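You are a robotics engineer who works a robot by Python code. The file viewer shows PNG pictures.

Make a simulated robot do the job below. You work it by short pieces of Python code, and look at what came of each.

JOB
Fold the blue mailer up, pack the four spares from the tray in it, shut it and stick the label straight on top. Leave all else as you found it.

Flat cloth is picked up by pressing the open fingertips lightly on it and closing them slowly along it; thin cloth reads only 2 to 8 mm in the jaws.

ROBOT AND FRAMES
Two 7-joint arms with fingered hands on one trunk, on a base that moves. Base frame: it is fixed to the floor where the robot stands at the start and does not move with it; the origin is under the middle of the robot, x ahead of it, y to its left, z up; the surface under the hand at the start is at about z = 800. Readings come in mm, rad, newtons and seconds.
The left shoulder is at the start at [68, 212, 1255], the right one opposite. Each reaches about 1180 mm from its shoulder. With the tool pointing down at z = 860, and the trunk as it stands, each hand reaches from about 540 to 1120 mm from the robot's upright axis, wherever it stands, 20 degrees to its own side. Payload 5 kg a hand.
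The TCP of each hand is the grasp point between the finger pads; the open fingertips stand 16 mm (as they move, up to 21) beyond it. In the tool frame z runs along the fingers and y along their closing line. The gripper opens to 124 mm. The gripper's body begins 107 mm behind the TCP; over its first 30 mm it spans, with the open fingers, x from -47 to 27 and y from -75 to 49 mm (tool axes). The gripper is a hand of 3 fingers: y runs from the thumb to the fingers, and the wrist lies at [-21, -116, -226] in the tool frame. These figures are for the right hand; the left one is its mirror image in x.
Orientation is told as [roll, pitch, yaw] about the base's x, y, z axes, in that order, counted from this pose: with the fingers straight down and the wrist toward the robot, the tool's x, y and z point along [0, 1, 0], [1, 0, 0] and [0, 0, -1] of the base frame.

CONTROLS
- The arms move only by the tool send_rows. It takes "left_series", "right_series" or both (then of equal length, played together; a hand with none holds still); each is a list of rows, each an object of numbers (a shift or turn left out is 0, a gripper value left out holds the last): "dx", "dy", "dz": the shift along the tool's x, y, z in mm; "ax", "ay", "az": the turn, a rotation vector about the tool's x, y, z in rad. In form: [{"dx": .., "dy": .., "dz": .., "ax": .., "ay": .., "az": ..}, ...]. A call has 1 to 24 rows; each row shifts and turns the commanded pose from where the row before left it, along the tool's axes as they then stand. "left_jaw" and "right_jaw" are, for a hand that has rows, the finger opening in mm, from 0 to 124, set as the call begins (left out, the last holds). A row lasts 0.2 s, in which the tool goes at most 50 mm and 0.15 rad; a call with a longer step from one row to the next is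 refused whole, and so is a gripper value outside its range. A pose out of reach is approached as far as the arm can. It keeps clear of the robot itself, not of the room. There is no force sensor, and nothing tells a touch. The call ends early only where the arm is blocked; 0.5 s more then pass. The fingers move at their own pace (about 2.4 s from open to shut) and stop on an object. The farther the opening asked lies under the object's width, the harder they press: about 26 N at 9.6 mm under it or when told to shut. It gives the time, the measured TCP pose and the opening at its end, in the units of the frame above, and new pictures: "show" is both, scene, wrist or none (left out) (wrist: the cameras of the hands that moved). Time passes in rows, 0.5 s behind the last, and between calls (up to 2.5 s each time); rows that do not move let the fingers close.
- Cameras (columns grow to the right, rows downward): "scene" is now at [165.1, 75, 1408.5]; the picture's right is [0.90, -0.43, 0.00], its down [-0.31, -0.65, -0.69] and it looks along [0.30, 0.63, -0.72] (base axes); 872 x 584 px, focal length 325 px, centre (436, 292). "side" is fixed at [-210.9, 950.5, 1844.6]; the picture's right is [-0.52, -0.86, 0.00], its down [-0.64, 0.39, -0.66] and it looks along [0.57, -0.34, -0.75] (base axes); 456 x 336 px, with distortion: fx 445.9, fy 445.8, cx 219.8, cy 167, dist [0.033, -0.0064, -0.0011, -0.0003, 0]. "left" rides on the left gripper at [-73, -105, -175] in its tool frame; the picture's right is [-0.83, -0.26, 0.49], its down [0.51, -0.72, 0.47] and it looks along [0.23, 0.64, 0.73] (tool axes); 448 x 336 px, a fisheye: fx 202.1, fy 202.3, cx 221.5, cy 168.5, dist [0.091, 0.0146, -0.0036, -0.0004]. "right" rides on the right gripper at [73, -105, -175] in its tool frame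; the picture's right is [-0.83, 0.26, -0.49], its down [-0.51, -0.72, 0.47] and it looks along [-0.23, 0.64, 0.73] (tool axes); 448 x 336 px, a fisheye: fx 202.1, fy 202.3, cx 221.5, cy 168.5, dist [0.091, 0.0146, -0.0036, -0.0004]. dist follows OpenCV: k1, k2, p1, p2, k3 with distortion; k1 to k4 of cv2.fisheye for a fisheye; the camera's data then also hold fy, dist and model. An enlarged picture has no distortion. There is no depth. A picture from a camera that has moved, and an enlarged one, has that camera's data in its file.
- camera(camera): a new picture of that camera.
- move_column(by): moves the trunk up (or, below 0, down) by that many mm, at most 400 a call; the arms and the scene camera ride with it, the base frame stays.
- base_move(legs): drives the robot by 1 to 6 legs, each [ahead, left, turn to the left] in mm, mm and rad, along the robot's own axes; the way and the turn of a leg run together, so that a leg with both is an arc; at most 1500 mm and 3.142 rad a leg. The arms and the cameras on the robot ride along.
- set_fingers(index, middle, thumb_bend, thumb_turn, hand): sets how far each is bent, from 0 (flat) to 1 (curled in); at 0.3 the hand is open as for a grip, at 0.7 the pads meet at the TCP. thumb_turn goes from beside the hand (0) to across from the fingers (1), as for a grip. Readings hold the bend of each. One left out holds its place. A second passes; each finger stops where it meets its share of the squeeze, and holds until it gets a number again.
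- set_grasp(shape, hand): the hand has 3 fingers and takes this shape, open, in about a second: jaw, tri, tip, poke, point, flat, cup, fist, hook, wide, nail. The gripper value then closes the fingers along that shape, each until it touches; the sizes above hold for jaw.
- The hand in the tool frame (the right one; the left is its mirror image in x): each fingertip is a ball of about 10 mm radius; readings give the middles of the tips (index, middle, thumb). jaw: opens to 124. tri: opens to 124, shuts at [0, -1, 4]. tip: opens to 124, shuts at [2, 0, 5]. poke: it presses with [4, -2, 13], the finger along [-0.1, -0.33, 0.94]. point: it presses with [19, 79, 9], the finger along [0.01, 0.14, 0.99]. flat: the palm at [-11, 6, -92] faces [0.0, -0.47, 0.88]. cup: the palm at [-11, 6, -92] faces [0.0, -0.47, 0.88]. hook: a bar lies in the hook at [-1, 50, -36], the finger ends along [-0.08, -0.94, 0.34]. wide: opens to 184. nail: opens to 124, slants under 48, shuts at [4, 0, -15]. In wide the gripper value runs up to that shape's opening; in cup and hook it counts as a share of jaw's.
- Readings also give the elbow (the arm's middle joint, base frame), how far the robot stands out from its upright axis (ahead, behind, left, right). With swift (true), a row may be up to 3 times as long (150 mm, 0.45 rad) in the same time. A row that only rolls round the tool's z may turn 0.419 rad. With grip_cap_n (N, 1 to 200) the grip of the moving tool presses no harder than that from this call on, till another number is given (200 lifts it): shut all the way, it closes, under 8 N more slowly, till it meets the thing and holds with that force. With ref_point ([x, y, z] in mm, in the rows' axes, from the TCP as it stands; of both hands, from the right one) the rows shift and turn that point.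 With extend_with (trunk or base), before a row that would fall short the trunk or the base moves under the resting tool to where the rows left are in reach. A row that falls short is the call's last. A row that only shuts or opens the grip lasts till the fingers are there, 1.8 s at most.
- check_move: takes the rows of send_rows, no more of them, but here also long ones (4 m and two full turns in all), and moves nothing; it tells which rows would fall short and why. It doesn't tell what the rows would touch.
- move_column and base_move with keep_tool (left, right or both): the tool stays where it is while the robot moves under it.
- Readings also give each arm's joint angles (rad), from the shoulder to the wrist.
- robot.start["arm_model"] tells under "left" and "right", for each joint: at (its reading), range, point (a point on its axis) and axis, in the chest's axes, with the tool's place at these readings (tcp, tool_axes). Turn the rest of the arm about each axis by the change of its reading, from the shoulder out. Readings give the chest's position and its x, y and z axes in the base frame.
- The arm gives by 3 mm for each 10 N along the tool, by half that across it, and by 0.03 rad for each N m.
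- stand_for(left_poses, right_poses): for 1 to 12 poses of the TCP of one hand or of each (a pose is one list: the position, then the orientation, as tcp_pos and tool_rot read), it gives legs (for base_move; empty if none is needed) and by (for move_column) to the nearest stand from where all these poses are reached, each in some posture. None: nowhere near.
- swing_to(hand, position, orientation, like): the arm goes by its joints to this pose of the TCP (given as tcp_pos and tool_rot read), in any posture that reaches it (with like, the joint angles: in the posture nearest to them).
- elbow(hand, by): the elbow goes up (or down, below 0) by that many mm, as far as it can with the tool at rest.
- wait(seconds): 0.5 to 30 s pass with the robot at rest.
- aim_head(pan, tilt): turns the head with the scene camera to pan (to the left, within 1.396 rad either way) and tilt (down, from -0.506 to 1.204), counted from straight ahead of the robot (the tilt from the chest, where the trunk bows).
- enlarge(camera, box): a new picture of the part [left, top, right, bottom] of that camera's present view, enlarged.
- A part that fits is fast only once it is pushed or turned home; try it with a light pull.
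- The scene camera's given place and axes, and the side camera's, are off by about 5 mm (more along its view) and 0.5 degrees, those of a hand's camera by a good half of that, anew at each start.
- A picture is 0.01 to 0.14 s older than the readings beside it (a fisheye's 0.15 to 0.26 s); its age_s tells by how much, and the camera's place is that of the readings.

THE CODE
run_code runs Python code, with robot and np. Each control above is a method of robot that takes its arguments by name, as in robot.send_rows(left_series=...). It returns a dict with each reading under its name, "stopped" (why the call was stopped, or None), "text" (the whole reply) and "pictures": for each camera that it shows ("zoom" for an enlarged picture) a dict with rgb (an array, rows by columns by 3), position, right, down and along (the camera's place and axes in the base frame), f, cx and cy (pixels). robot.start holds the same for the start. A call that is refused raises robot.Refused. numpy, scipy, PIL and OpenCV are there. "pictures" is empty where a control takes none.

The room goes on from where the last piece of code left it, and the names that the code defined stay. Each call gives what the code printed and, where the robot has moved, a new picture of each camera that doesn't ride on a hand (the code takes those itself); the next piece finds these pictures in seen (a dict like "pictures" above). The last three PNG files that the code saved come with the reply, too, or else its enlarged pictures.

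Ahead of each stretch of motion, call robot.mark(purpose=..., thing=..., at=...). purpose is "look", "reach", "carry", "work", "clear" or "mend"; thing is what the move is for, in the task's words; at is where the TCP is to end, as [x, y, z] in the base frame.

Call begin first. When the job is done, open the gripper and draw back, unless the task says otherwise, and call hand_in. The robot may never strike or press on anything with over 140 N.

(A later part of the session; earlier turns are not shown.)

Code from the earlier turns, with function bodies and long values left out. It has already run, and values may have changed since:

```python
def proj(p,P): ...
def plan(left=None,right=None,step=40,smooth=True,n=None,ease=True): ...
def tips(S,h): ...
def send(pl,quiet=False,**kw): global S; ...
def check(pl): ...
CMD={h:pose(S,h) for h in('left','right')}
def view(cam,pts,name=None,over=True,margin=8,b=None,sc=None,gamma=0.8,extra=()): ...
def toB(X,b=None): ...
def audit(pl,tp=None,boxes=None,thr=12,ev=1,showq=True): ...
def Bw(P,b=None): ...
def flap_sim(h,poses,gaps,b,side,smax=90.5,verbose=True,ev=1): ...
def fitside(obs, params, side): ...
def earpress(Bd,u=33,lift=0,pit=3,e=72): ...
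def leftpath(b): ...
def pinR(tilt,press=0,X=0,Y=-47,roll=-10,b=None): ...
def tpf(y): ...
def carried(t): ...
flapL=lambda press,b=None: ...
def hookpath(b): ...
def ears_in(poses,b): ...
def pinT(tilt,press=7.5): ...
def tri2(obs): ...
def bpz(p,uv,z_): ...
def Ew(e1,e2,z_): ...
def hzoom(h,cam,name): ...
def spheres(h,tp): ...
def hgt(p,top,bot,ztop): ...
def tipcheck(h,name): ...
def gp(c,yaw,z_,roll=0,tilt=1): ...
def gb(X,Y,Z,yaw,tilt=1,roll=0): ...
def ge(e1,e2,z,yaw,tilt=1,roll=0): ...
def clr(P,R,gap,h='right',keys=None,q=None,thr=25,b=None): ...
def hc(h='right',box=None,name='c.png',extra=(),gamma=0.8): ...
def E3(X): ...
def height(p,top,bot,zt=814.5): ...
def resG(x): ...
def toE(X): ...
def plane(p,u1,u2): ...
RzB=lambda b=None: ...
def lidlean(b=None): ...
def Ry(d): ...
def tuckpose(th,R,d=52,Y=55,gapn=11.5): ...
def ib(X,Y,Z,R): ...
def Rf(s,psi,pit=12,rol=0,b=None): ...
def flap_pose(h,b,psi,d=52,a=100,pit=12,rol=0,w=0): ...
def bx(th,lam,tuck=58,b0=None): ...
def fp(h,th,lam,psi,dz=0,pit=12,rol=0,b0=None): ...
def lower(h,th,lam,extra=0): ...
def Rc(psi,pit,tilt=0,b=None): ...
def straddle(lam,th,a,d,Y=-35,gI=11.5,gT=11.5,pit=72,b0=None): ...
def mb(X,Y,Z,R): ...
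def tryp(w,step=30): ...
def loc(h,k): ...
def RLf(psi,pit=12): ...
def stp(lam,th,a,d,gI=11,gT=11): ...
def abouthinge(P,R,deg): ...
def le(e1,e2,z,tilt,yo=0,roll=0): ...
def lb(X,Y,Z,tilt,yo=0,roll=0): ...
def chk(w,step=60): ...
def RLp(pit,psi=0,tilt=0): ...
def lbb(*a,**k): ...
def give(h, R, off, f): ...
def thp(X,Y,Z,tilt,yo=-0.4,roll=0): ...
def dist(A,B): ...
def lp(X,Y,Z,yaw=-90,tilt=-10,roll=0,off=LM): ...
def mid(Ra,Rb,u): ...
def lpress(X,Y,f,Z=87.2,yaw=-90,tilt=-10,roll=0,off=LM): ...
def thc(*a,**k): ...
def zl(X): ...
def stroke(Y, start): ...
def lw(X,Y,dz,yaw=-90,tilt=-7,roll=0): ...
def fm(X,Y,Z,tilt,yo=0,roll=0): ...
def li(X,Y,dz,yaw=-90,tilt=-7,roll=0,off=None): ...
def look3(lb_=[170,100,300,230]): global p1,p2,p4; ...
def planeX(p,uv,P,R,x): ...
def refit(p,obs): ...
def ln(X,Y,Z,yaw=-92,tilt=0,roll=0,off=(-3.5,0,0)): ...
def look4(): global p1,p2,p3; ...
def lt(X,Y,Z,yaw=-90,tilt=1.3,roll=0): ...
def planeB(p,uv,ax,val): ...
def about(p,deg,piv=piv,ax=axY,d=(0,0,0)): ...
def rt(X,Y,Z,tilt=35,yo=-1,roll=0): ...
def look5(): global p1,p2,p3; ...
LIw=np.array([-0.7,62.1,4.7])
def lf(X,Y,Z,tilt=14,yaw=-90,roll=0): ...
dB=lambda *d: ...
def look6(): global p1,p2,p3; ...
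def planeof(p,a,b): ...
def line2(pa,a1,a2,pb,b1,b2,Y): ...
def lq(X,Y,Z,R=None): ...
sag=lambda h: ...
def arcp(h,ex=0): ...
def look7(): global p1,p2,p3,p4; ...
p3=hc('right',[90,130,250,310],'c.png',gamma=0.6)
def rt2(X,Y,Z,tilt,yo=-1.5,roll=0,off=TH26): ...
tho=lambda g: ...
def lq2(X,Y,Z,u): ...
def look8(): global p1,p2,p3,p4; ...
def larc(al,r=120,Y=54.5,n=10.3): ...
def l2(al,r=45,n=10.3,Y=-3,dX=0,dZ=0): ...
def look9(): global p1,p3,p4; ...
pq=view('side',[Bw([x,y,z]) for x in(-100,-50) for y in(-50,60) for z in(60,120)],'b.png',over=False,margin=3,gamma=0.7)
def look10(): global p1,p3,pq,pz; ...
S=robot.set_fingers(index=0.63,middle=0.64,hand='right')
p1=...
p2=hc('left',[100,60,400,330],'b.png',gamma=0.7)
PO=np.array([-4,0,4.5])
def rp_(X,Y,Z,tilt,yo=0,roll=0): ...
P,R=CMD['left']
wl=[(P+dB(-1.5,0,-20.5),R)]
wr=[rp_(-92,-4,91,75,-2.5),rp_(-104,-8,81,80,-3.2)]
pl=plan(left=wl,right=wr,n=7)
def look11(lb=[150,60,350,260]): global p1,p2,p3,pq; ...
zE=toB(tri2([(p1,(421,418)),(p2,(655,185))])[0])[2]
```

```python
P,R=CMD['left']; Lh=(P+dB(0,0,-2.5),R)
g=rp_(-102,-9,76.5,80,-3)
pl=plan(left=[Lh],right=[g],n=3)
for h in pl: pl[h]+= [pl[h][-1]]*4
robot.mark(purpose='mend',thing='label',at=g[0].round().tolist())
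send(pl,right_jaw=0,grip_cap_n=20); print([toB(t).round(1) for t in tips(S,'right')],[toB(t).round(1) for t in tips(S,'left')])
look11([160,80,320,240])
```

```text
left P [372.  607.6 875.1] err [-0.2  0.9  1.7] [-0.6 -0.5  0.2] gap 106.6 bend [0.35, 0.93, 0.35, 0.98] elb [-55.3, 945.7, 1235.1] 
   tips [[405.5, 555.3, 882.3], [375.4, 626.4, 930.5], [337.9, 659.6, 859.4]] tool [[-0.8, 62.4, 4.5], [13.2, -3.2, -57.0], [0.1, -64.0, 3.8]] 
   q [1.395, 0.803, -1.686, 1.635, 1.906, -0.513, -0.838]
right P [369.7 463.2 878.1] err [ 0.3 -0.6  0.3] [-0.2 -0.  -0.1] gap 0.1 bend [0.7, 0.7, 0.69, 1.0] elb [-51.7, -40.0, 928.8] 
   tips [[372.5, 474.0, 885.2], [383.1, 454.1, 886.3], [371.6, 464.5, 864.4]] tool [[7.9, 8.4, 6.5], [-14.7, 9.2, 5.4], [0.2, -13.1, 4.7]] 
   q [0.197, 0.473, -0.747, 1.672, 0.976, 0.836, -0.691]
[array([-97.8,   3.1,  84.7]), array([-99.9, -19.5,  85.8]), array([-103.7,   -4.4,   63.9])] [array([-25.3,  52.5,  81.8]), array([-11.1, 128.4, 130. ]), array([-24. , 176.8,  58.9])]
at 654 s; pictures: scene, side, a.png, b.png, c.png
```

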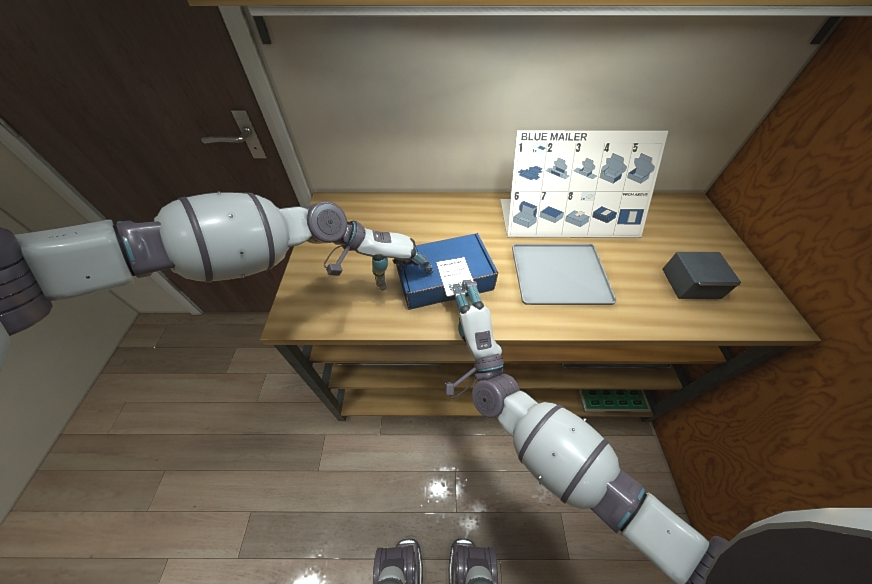

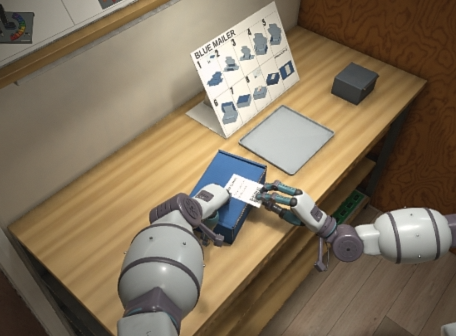

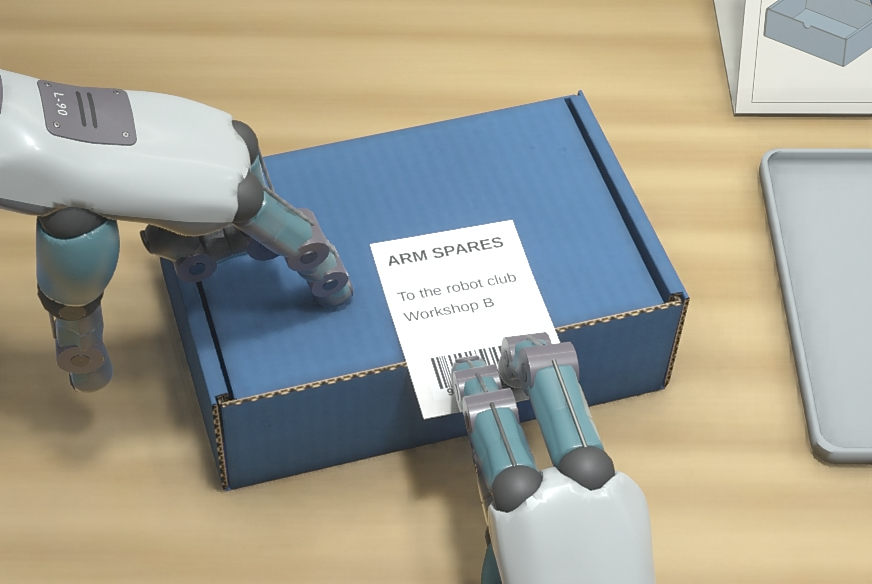

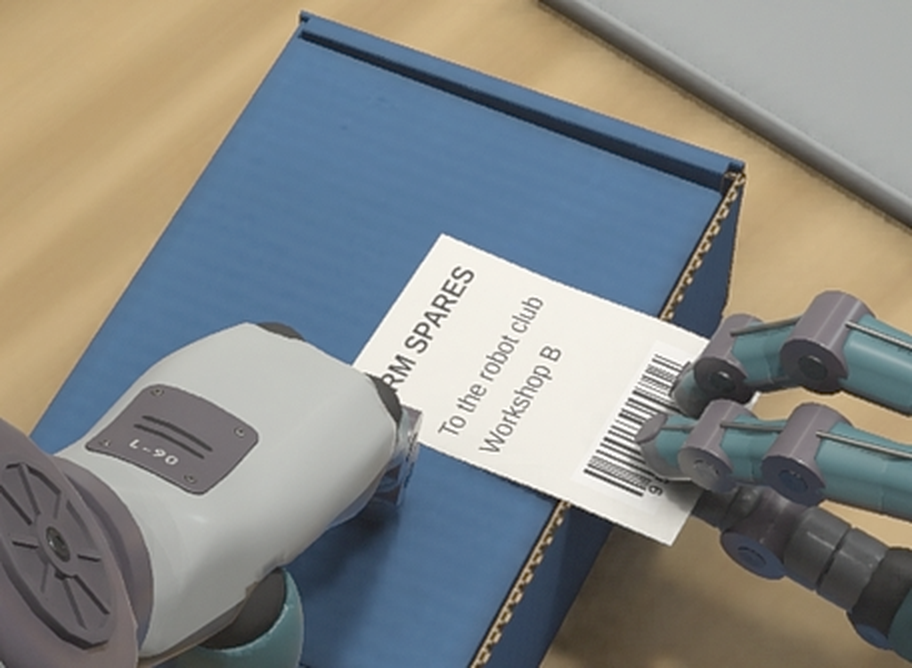

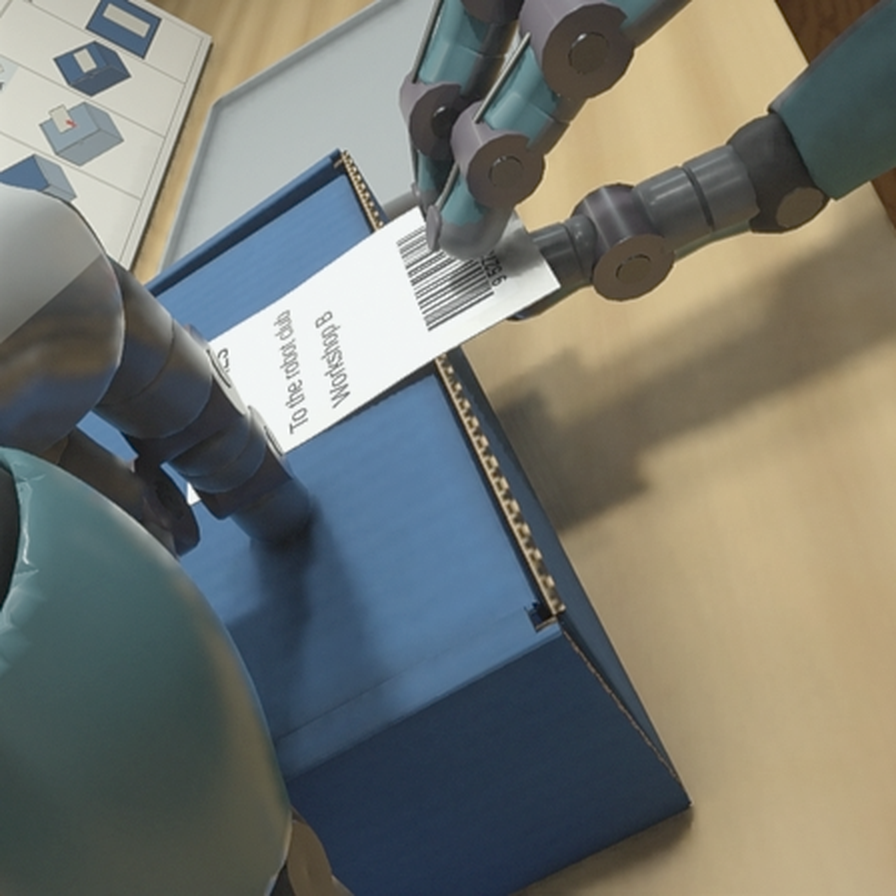

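```python
P,R=CMD['left']; Lh=(P+dB(0,0,-2),R)
w=[rp_(-99,-9,98,68,-3),rp_(-86,-10,124,54,-3)]
pl=plan(left=[Lh],right=w,n=7); audit(pl,thr=-100)
robot.mark(purpose='mend',thing='label',at=w[-1][0].round().tolist())
send(pl); print([toB(t).round(1) for t in tips(S,'right')],[toB(t).round(1) for t in tips(S,'left')])
look11([140,50,330,240])
```

```text
left q end [ 1.4   0.8  -1.7   1.63  1.9  -0.52 -0.83] min margin 0.87 j 3 elb [ -54.  947. 1236.]
right q end [ 0.14  0.43 -0.55  2.03  2.24  0.47 -1.93] min margin 0.49 j 4 elb [-77. -32. 922.]
left P [372.7 607.  874.4] err [0.5 0.3 3. ] [-0.7 -0.7  0.1] gap 106.5 bend [0.35, 0.93, 0.35, 0.98] elb [-57.8, 945.1, 1233.0] 
   tips [[406.2, 554.7, 881.9], [375.9, 625.9, 929.8], [338.7, 658.9, 858.5]] tool [[-0.8, 62.4, 4.5], [13.2, -3.2, -57.0], [0.1, -64.0, 3.8]] 
   q [1.388, 0.803, -1.679, 1.635, 1.911, -0.511, -0.846]
right P [383.3 471.6 928. ] err [-0.7 -0.6  0.9] [-0.   0.2  0. ] gap 0.1 bend [0.71, 0.71, 0.7, 1.0] elb [-65.9, -38.3, 927.6] 
   tips [[386.0, 481.0, 929.0], [397.3, 462.2, 930.8], [380.7, 470.0, 919.4]] tool [[6.7, 5.0, 5.1], [-15.2, 6.6, 4.2], [-0.1, -8.7, 2.6]] 
   q [0.159, 0.457, -0.571, 2.03, 2.225, 0.492, -1.895]
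[array([-82.7,   1.4, 128.5]), array([-83.6, -20.5, 130.3]), array([-93.1,  -4.9, 118.9])] [array([-25.1,  51.6,  81.4]), array([-11. , 127.7, 129.3]), array([-23.7, 175.8,  58. ])]
at 656 s; pictures: scene, side, a.png, b.png, c.png
```

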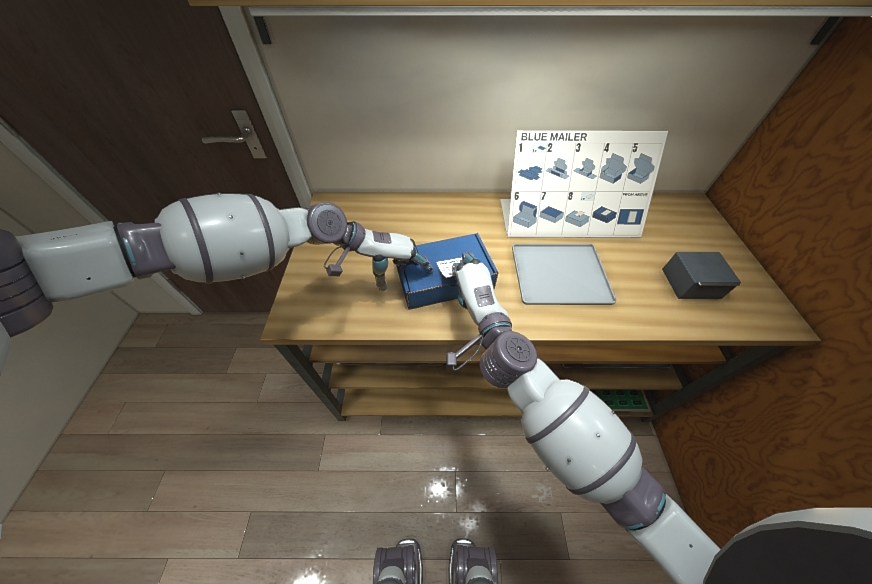

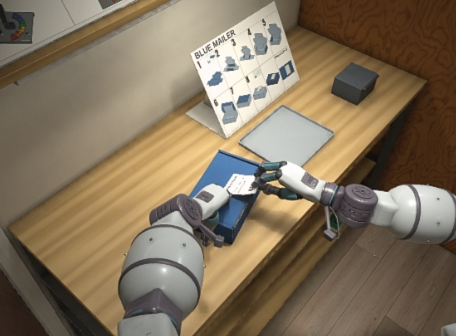

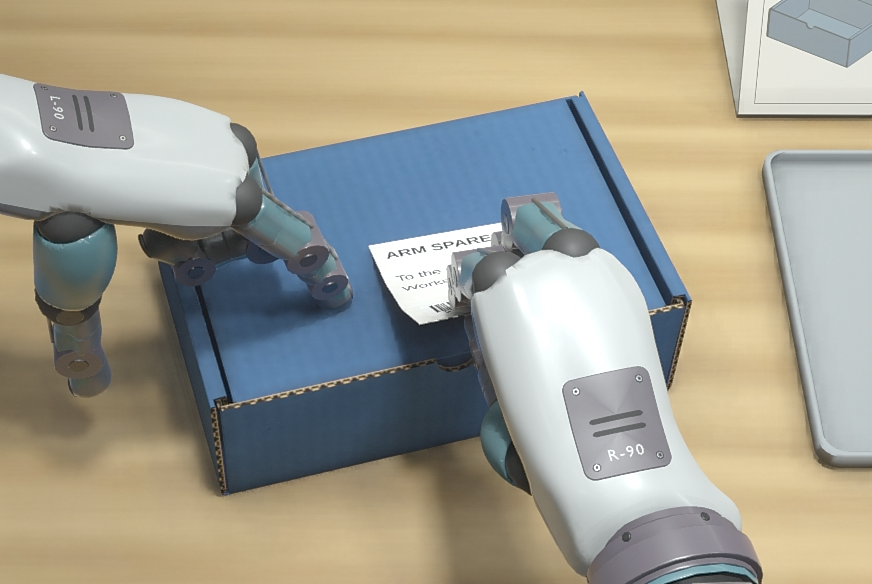

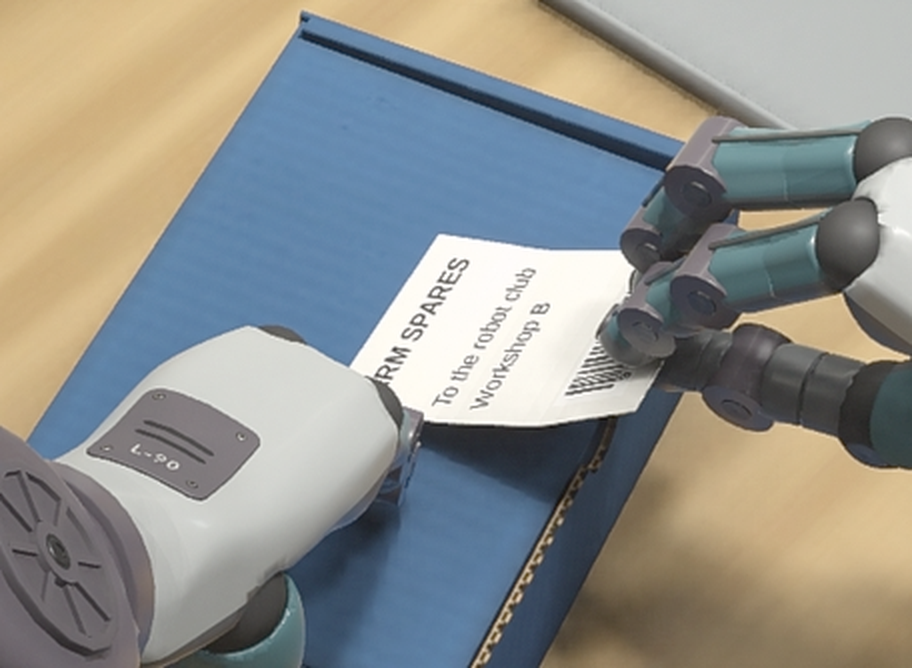

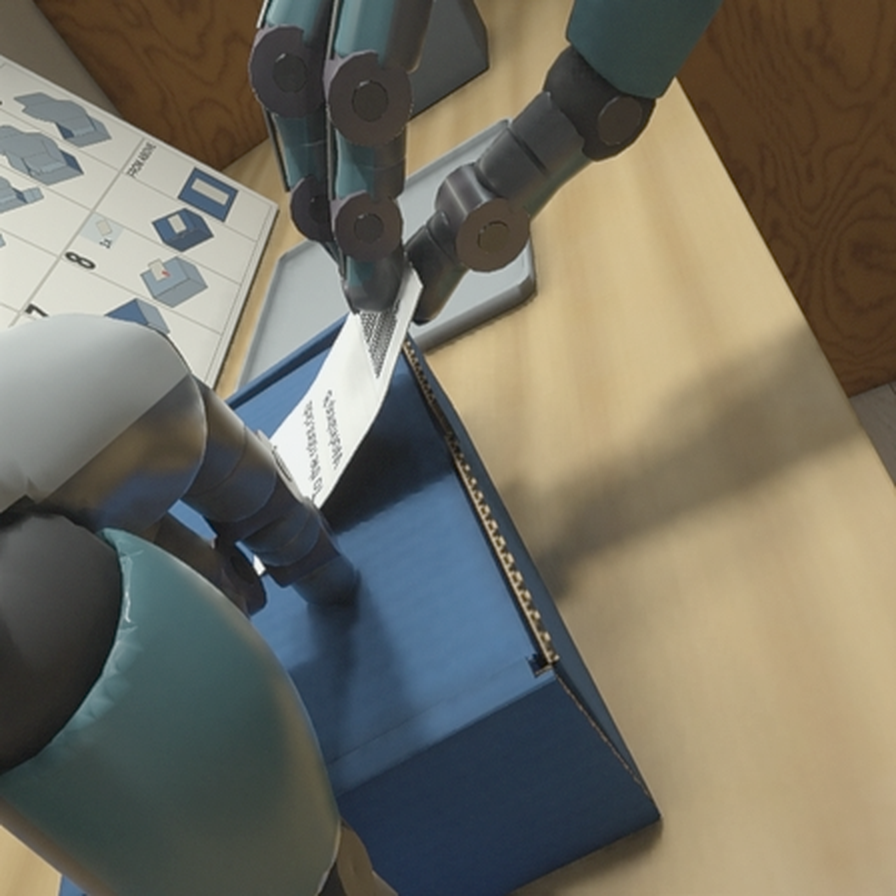

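```python
w=[rp_(-78,-11,149,54,-2.5),rp_(-55,-16,153,58,-1),rp_(-35,-19,143,62,0)]
pl=plan(right=w,n=7); check(pl); audit(pl,thr=-100)
robot.mark(purpose='carry',thing='label',at=w[-1][0].round().tolist())
send(pl); print([toB(t).round(1) for t in tips(S,'right')],[toB(t).round(1) for t in tips(S,'left')])
def look12(lb=[110,30,320,240]):
    global p1,p2,p3,pq
    p1=view('scene',[Bw([x,y,z]) for x in(-90,100) for y in(-135,135) for z in(0,120)],'a.png',over=False,margin=3,gamma=0.7)
    pq=view('side',[Bw([x,y,z]) for x in(-80,90) for y in(-125,50) for z in(70,140)],'b.png',over=False,margin=3,gamma=0.7)
    p3=hc('right',[120,100,330,310],'c.png',gamma=0.7)
    p2=hc('left',lb,'d.png',gamma=0.7)
look12()
```

```text
7 rows: every row is in reach
right fingertips at the last pose, as now bent (base frame): [[434.0, 501.0, 948.0], [446.0, 483.0, 950.0], [431.0, 491.0, 936.0]]
right q end [ 0.16  0.29 -0.41  1.9   1.95  0.2  -1.72] min margin 0.45 j 4 elb [-85.  28. 903.]
right P [430.5 491.9 946.2] err [-0.6 -0.6  0.6] [ 0.1  0.1 -0. ] gap 0.1 bend [0.71, 0.71, 0.7, 1.0] elb [-83.5, 29.3, 899.1] 
   tips [[432.5, 501.3, 948.2], [443.8, 482.8, 949.7], [429.0, 490.8, 937.3]] tool [[6.7, 5.0, 5.1], [-14.9, 6.0, 3.7], [-0.1, -8.7, 2.6]] 
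   q [0.166, 0.295, -0.41, 1.895, 1.951, 0.208, -1.717]
[array([-32.7,  -7.4, 147.7]), array([-33.4, -29. , 149.2]), array([-41.3, -14.2, 136.8])] [array([-24.6,  51.8,  82. ]), array([-10.8, 128. , 129.8]), array([-23.6, 176. ,  58.3])]
at 658 s; pictures: scene, side, b.png, c.png, d.png
```

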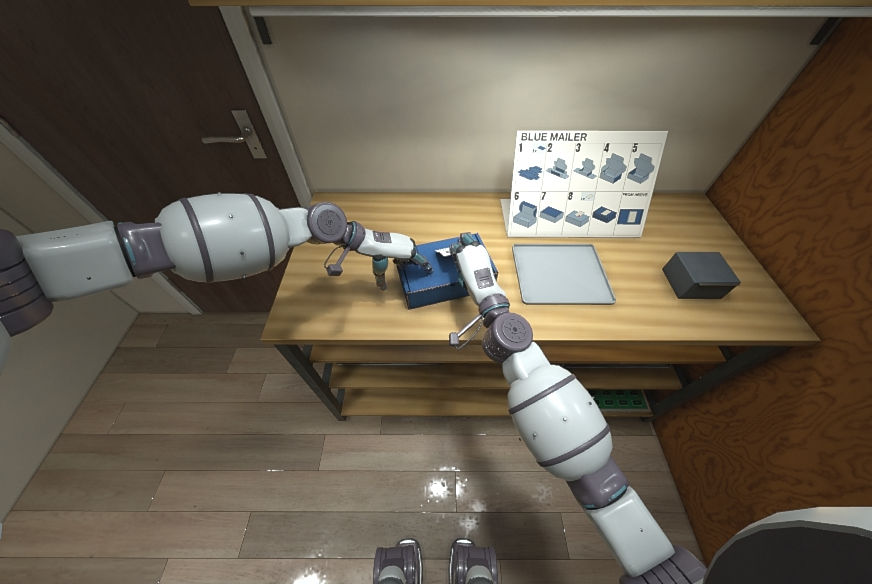

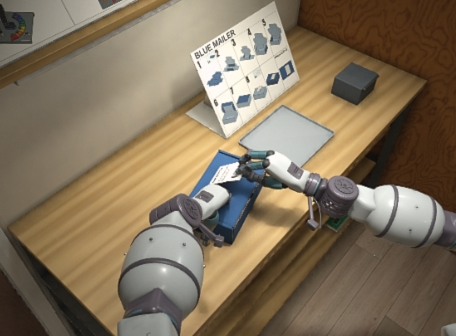

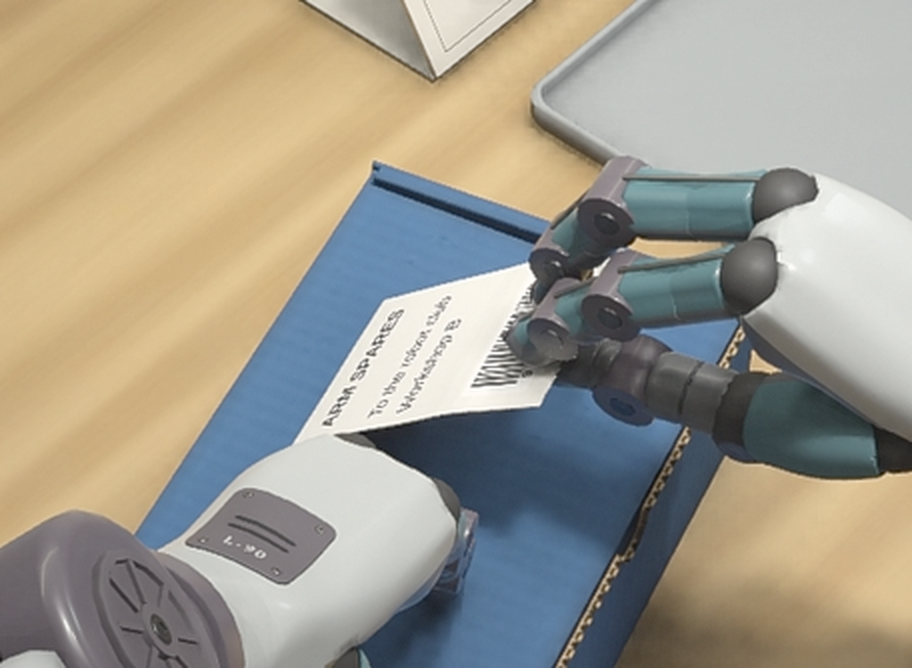

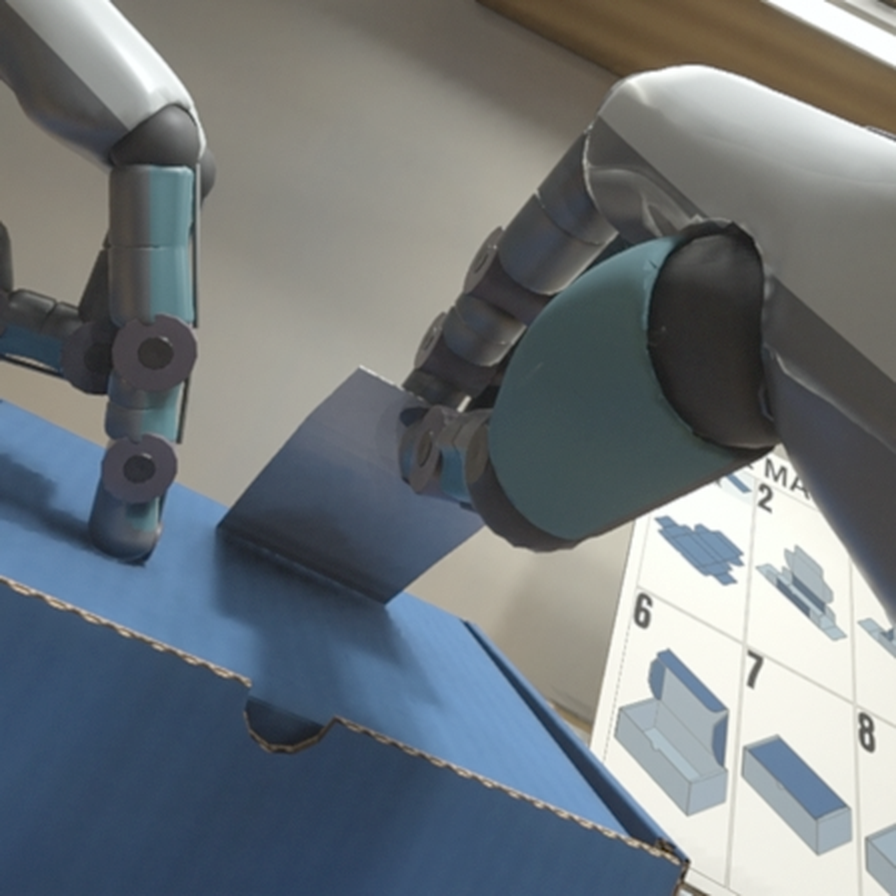

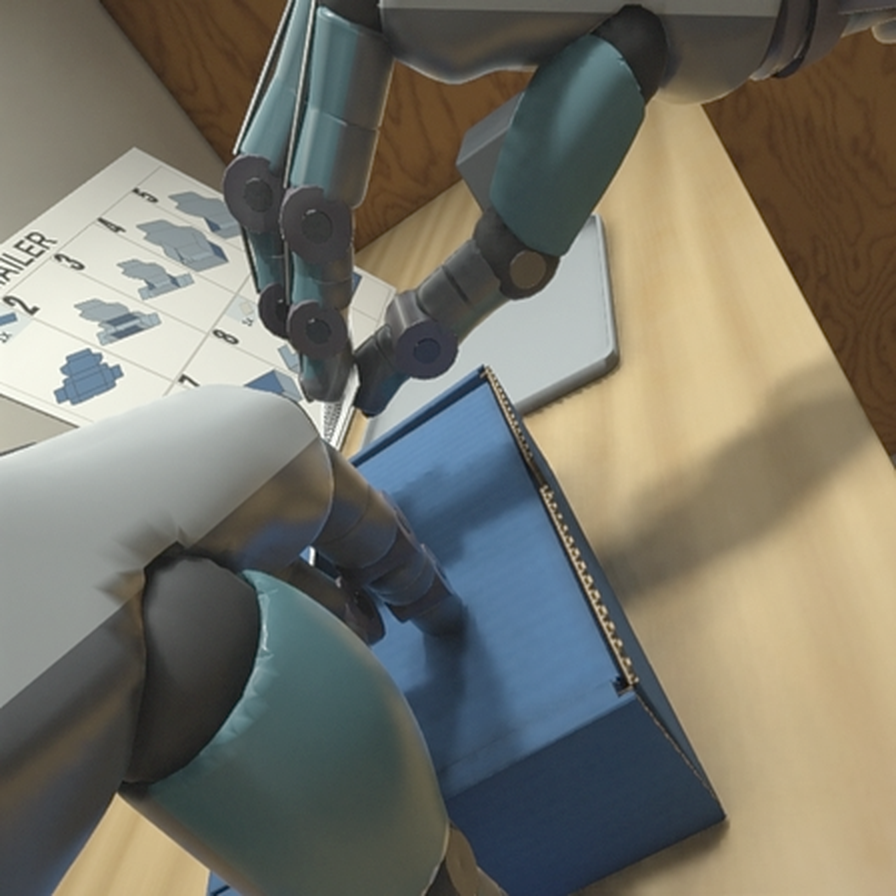

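```python
p1=view('scene',[Bw([x,y,z]) for x in(-90,100) for y in(-135,135) for z in(0,120)],'a.png',over=False,margin=3,gamma=0.7)
```

```text
at 658 s; pictures: a.png
```

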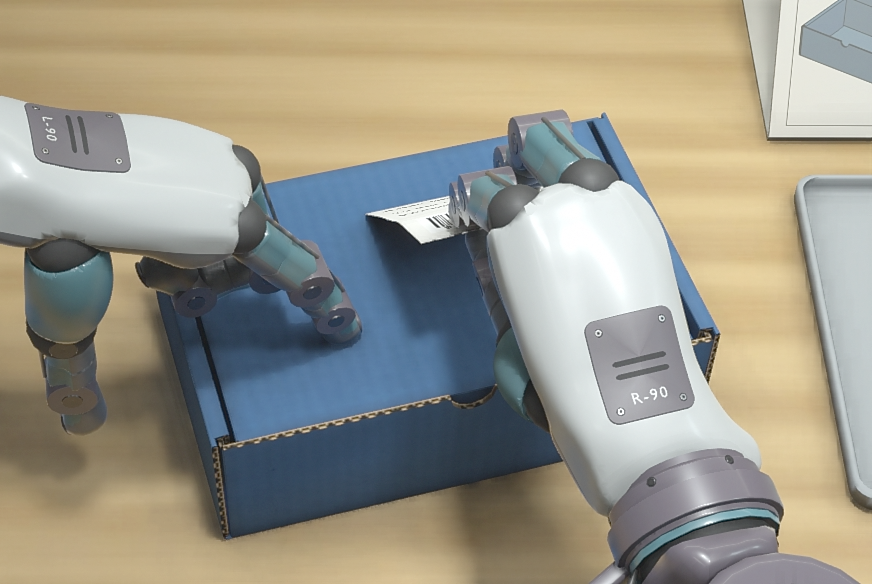

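```python
refit(p1,{'BRs':(605,114),'FRs':(719,334),'FLb':(228,540),'FLs':(212,440)})
for nm,obs in {'farL':[(p1,(365,214)),(p3,(217,528))],'farR':[(pq,(384,300)),(p3,(387,604))],'nearL':[(p1,(419,244)),(pq,(541,406))],'nearL3':[(p1,(419,244)),(p3,(361,367))],'BR':[(p1,(605,114)),(pq,(375,162))],'BR3':[(pq,(375,162)),(p3,(462,620))],'notchL':[(p1,(451,400)),(p3,(250,683))]}.items():
    X,r=tri2(obs); print(nm,toB(X).round(1),round(r,1))
print('p3 on lid',[toB(bpz(p3,uv,800.5+75)).round(1) for uv in[(217,528),(387,604)]], 'p1',toB(bpz(p1,(365,214),875.5)).round(1),toB(bpz(p1,(448,196),875.5)).round(1),'pq',toB(bpz(pq,(384,300),875.5)).round(1),toB(bpz(pq,(294,441),875.5)).round(1))
print('hinge p1',[toB(bpz(p1,uv,877)).round(1) for uv in[(269,183),(586,119)]],'pq',[toB(bpz(pq,uv,877)).round(1) for uv in[(372,181),(137,533)]])
print(toB(CMD['right'][0]+CMD['right'][1]@PO))
```

```text
BOX [454.9 525.3] 33.72 res 2.3
farL [50.7 18.2 70.9] 0.6
farR [ 49.1 -59.9  72.9] 1.8
nearL [-46.9  20.1 150.2] 0.1
nearL3 [-43.   19.2 145.9] 0.3
BR [  80.6 -120.8   76.8] 0.1
BR3 [  81.8 -115.2   75.4] 5.6
notchL [-73.9  12.8  70.7] 1.6
p3 on lid [array([30.9, 21.9, 75. ]), array([ 34.8, -52.3,  75. ])] p1 [46.9 18.7 75. ] [ 47.5 -24.8  75. ] pq [ 48.3 -60.5  75. ] [48.4 13.8 75. ]
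hinge p1 [array([79.4, 60. , 76.5]), array([  79.9, -110. ,   76.5])] pq [array([  77.6, -111.7,   76.5]), array([78.7, 75.2, 76.5])]
[-34.09 -18.11 143.  ]
at 658 s; pictures: none, as the robot has not moved
```

```python
w=[rp_(-27,-18,146,62,0),rp_(-25.5,-18,141,62,0),rp_(-34,-18,124,61,0),rp_(-41,-18,104,59,0)]
pl=plan(right=w,n=8); audit(pl,thr=-100)
robot.mark(purpose='carry',thing='label',at=w[-1][0].round().tolist())
send(pl); print([toB(t).round(1) for t in tips(S,'right')],[toB(t).round(1) for t in tips(S,'left')])
def look12():
    global p1,p2,p3,pq
    p1=view('scene',[Bw([x,y,z]) for x in(-90,100) for y in(-135,135) for z in(0,120)],'a.png',over=False,margin=3,gamma=0.7)
    pq=view('side',[Bw([x,y,z]) for x in(-80,90) for y in(-125,50) for z in(70,120)],'b.png',over=False,margin=3,gamma=0.7)
    p3=hc('right',[120,100,330,310],'c.png',gamma=0.7)
look12()
```

```text
right q end [ 0.14  0.29 -0.41  1.86  1.93  0.19 -1.71] min margin 0.62 j 4 elb [-96.  28. 902.]
right P [425.5 488.9 907.1] err [ 0.4 -0.9  0.3] [-0.1  0.1 -0.2] gap 0.1 bend [0.71, 0.71, 0.7, 1.0] elb [-97.7, 28.8, 901.8] 
   tips [[427.6, 498.3, 908.7], [439.0, 479.9, 910.3], [423.7, 487.6, 898.3]] tool [[6.7, 5.0, 5.1], [-14.9, 6.0, 3.7], [-0.1, -8.7, 2.6]] 
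   q [0.14, 0.281, -0.401, 1.854, 1.953, 0.187, -1.731]
[array([-37.7,  -7.3, 108.2]), array([-38.5, -28.9, 109.8]), array([-47. , -14. ,  97.8])] [array([-24.3,  51.6,  81.6]), array([-10. , 127.7, 129.5]), array([-22.5, 175.8,  58.2])]
at 660 s; pictures: scene, side, a.png, b.png, c.png
```

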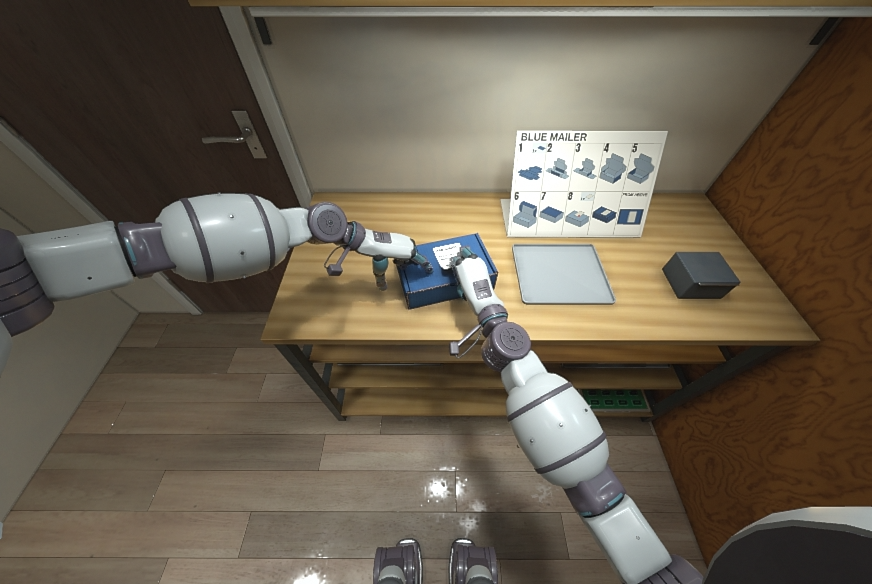

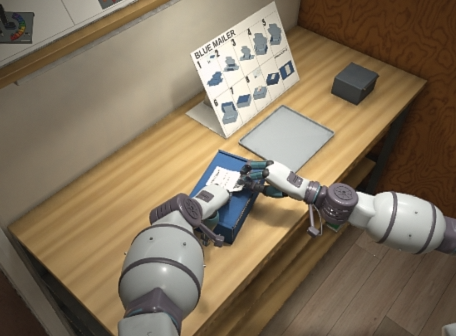

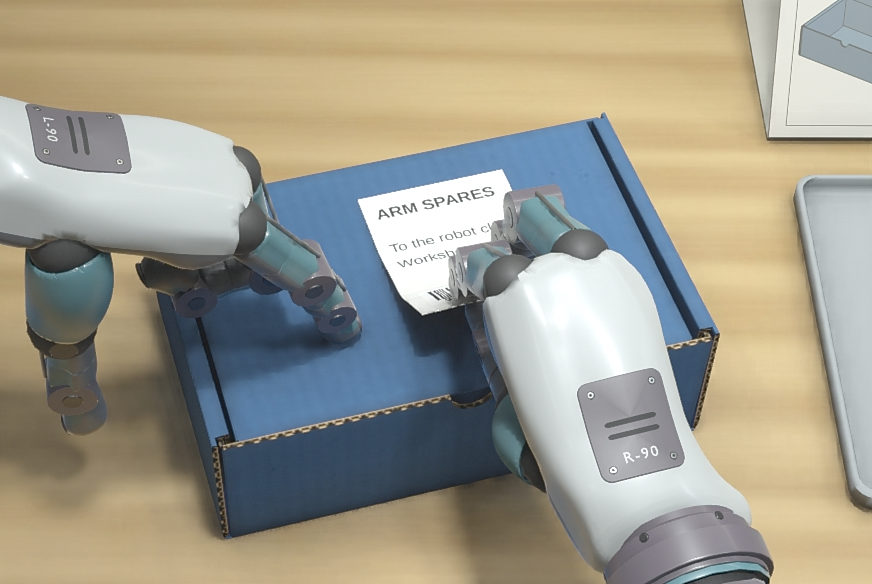

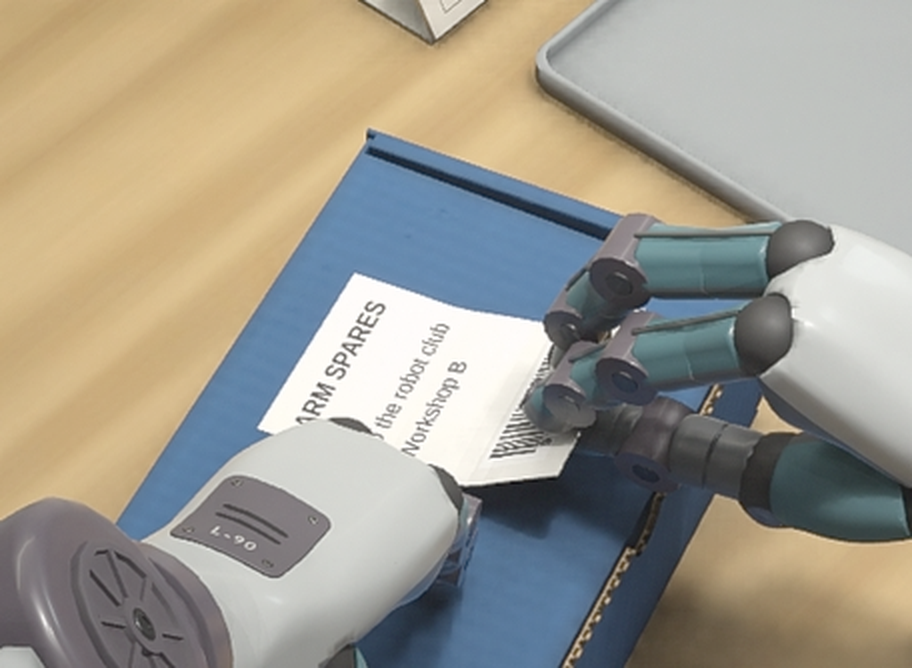

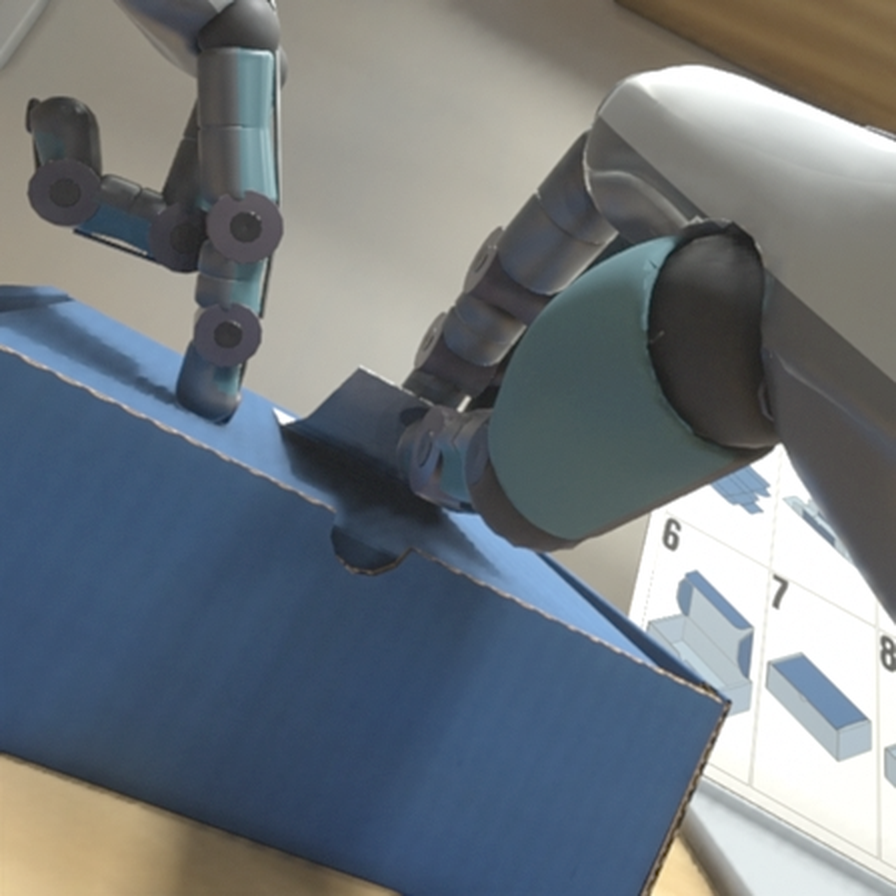

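```python
for nm,obs in {'farL':[(p1,(358,199)),(pq,(258,429))],'farR':[(p1,(502,169)),(pq,(355,273))],'nearL':[(p1,(421,316)),(pq,(558,477))],'kinkL':[(p1,(399,293)),(pq,(466,486))]}.items():
    X,r=tri2(obs); print(nm,toB(X).round(1),round(r,1))
def ang(a,b): d=b-a; return np.degrees(np.arctan2(d[1],d[0]))
f=lambda p,uv,z=76: toB(bpz(p,uv,800.5+z))
print('p1 far',f(p1,(358,199)).round(1),f(p1,(502,169)).round(1),ang(f(p1,(502,169)),f(p1,(358,199)))-90,'hinge',ang(f(p1,(586,119)),f(p1,(269,183)))-90,'front',ang(f(p1,(711,341)),f(p1,(224,450)))-90)
print('pq far',f(pq,(258,429)).round(1),f(pq,(355,273)).round(1),ang(f(pq,(355,273)),f(pq,(258,429)))-90,'hinge',ang(f(pq,(366,150)),f(pq,(116,523)))-90)
print('lid corners p1',f(p1,(586,119)).round(1),f(p1,(698,340),73).round(1),f(p1,(235,442),73).round(1))
```

```text
farL [54.7 20.3 77.9] 0.3
farR [ 55.4 -55.9  78. ] 0.0
nearL [-52.6  19.9 108.8] 0.3
kinkL [-21.3  21.2  89.9] 0.4
p1 far [56.8 19.6 76. ] [ 57.3 -56.7  76. ] 0.38482928562686425 hinge 0.14827951993756017 front -0.007546230982043767
pq far [55.2 19.1 76. ] [ 56.1 -57.5  76. ] 0.6801078522677528 hinge -0.4202723234012211
lid corners p1 [  80.3 -110.3   76. ] [ -73.5 -111.5   73. ] [-72.7 113.3  73. ]
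at 660 s; pictures: none, as the robot has not moved
```

```python
w=[lf(-22,52,97,9),lf(10,35,104,4),lf(42,-12,103,-3),lf(47,-19,93,-4),lf(47,-19,83,-4)]
pl=plan(left=w,step=22); pl['left']+=[pl['left'][-1]]; check(pl); audit(pl,thr=-100)
audit({'left':[lf(9,-19,84,-4)]},thr=-100)
robot.mark(purpose='work',thing='label',at=w[-1][0].round().tolist())
send(pl); print([toB(t).round(1) for t in tips(S,'left')])
look12()
```

```text
8 rows: every row is in reach
left fingertips at the last pose, as now bent (base frame): [[506.0, 539.0, 883.0], [483.0, 597.0, 950.0], [436.0, 643.0, 893.0]]
left q end [ 1.56  0.52 -1.78  1.35  1.82 -0.73 -0.64] min margin 0.78 j 3 elb [  61.  870. 1275.]
0 hands 24 index/middle
left q end [ 1.59  0.55 -1.84  1.47  1.75 -0.68 -0.52] min margin 0.73 j 3 elb [  52.  881. 1287.]
left P [473.2 589.2 896.1] err [1.4 0.6 3. ] [-0.5 -0.3  0.1] gap 107.2 bend [0.35, 0.93, 0.35, 0.98] elb [60.2, 872.7, 1274.8] 
   tips [[507.0, 537.2, 887.9], [484.3, 596.4, 953.2], [437.6, 642.5, 896.1]] tool [[-0.8, 62.4, 4.5], [13.2, -3.2, -57.0], [0.1, -64.0, 3.8]] 
   q [1.553, 0.525, -1.773, 1.347, 1.822, -0.731, -0.642]
[array([ 49.9, -19. ,  87.4]), array([ 63.9,  42.8, 152.7]), array([ 50.7, 107.1,  95.6])]
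at 662 s; pictures: scene, side, a.png, b.png, c.png
```

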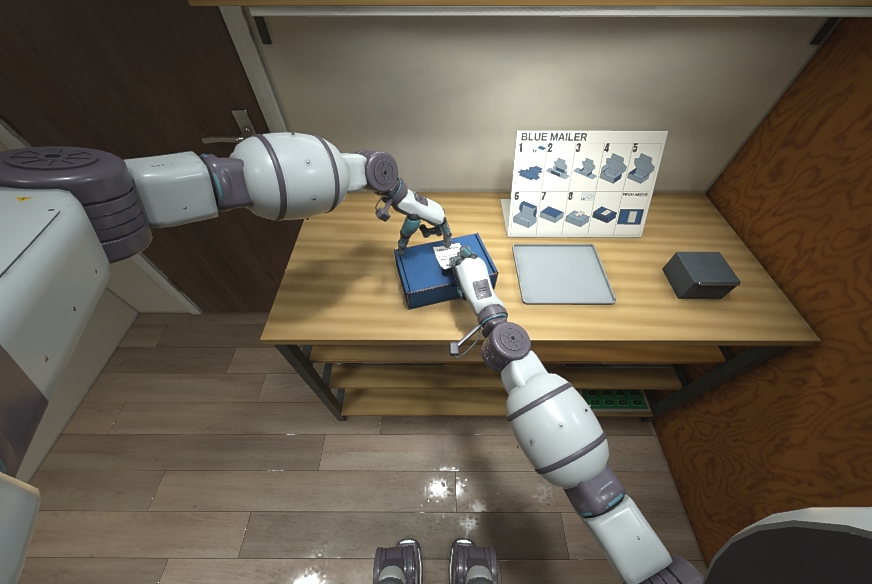

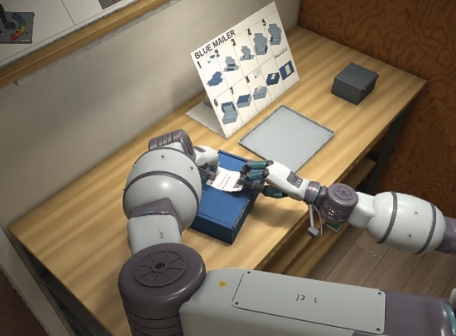

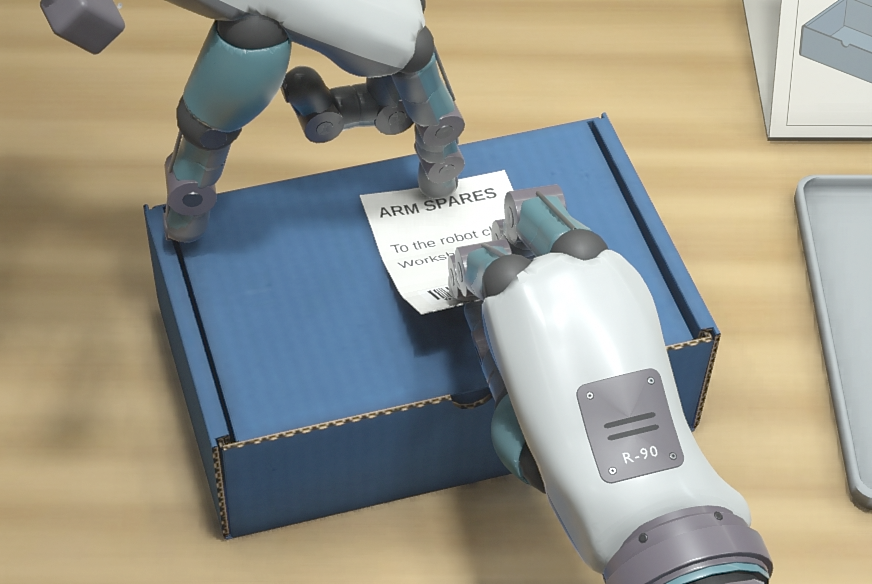

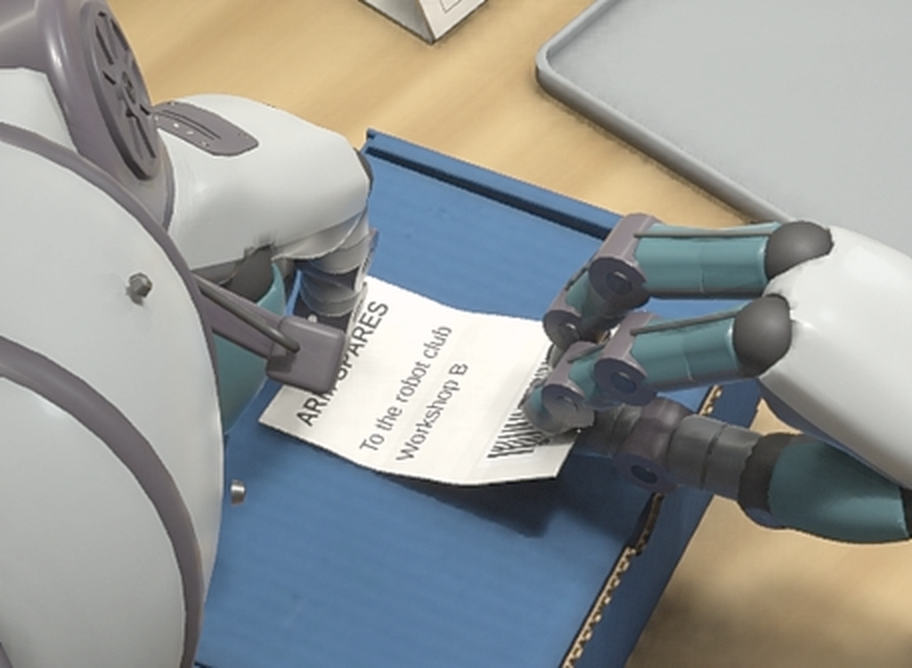

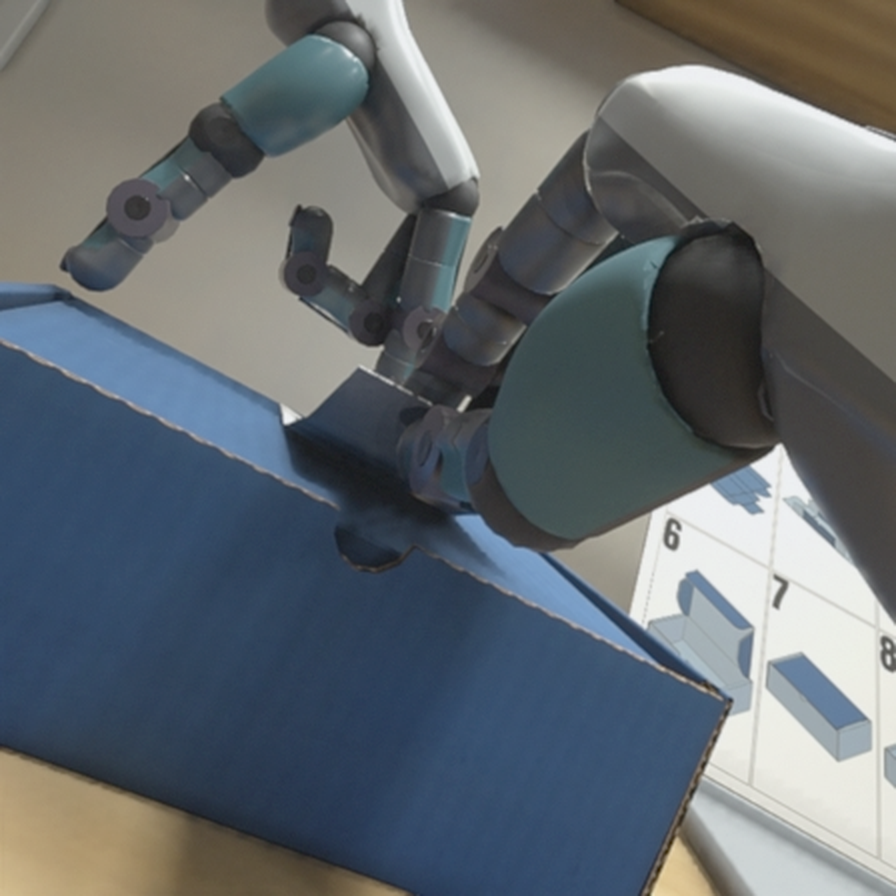

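```python
pz=view('scene',[Bw([x,y,z]) for x in(-60,85) for y in(-70,60) for z in(76,100)],'a.png',over=False,margin=2,gamma=0.8)
print('p1 far',f(p1,(360,195)).round(1),f(p1,(505,170)).round(1),ang(f(p1,(505,170)),f(p1,(360,195)))-90,'hinge',ang(f(p1,(587,120)),f(p1,(168,206)))-90,'front',ang(f(p1,(712,341)),f(p1,(223,450)))-90)
refit(p1,{'BLs':(143,206),'BRs':(605,114),'FRs':(720,334),'FLb':(227,540),'FLs':(211,441)})
for nm,obs in {'farL':[(p1,(360,195)),(pq,(259,422))],'nearL':[(p1,(422,314)),(pq,(555,476))],'kinkL':[(p1,(399,291)),(pq,(465,486))]}.items():
    X,r=tri2(obs); print(nm,toB(X).round(1),round(r,1))
```

```text
p1 far [59.3 17.8 76. ] [ 56.3 -57.9  76. ] -2.2733554732656103 hinge 0.382129408757919 front -0.06920826201915986
BOX [454.5 525.7] 33.87 res 2.3
farL [55.  18.5 80.4] 0.3
nearL [-51.   18.7 108.2] 0.1
kinkL [-20.7  20.8  90.5] 0.9
at 662 s; pictures: a.png
```

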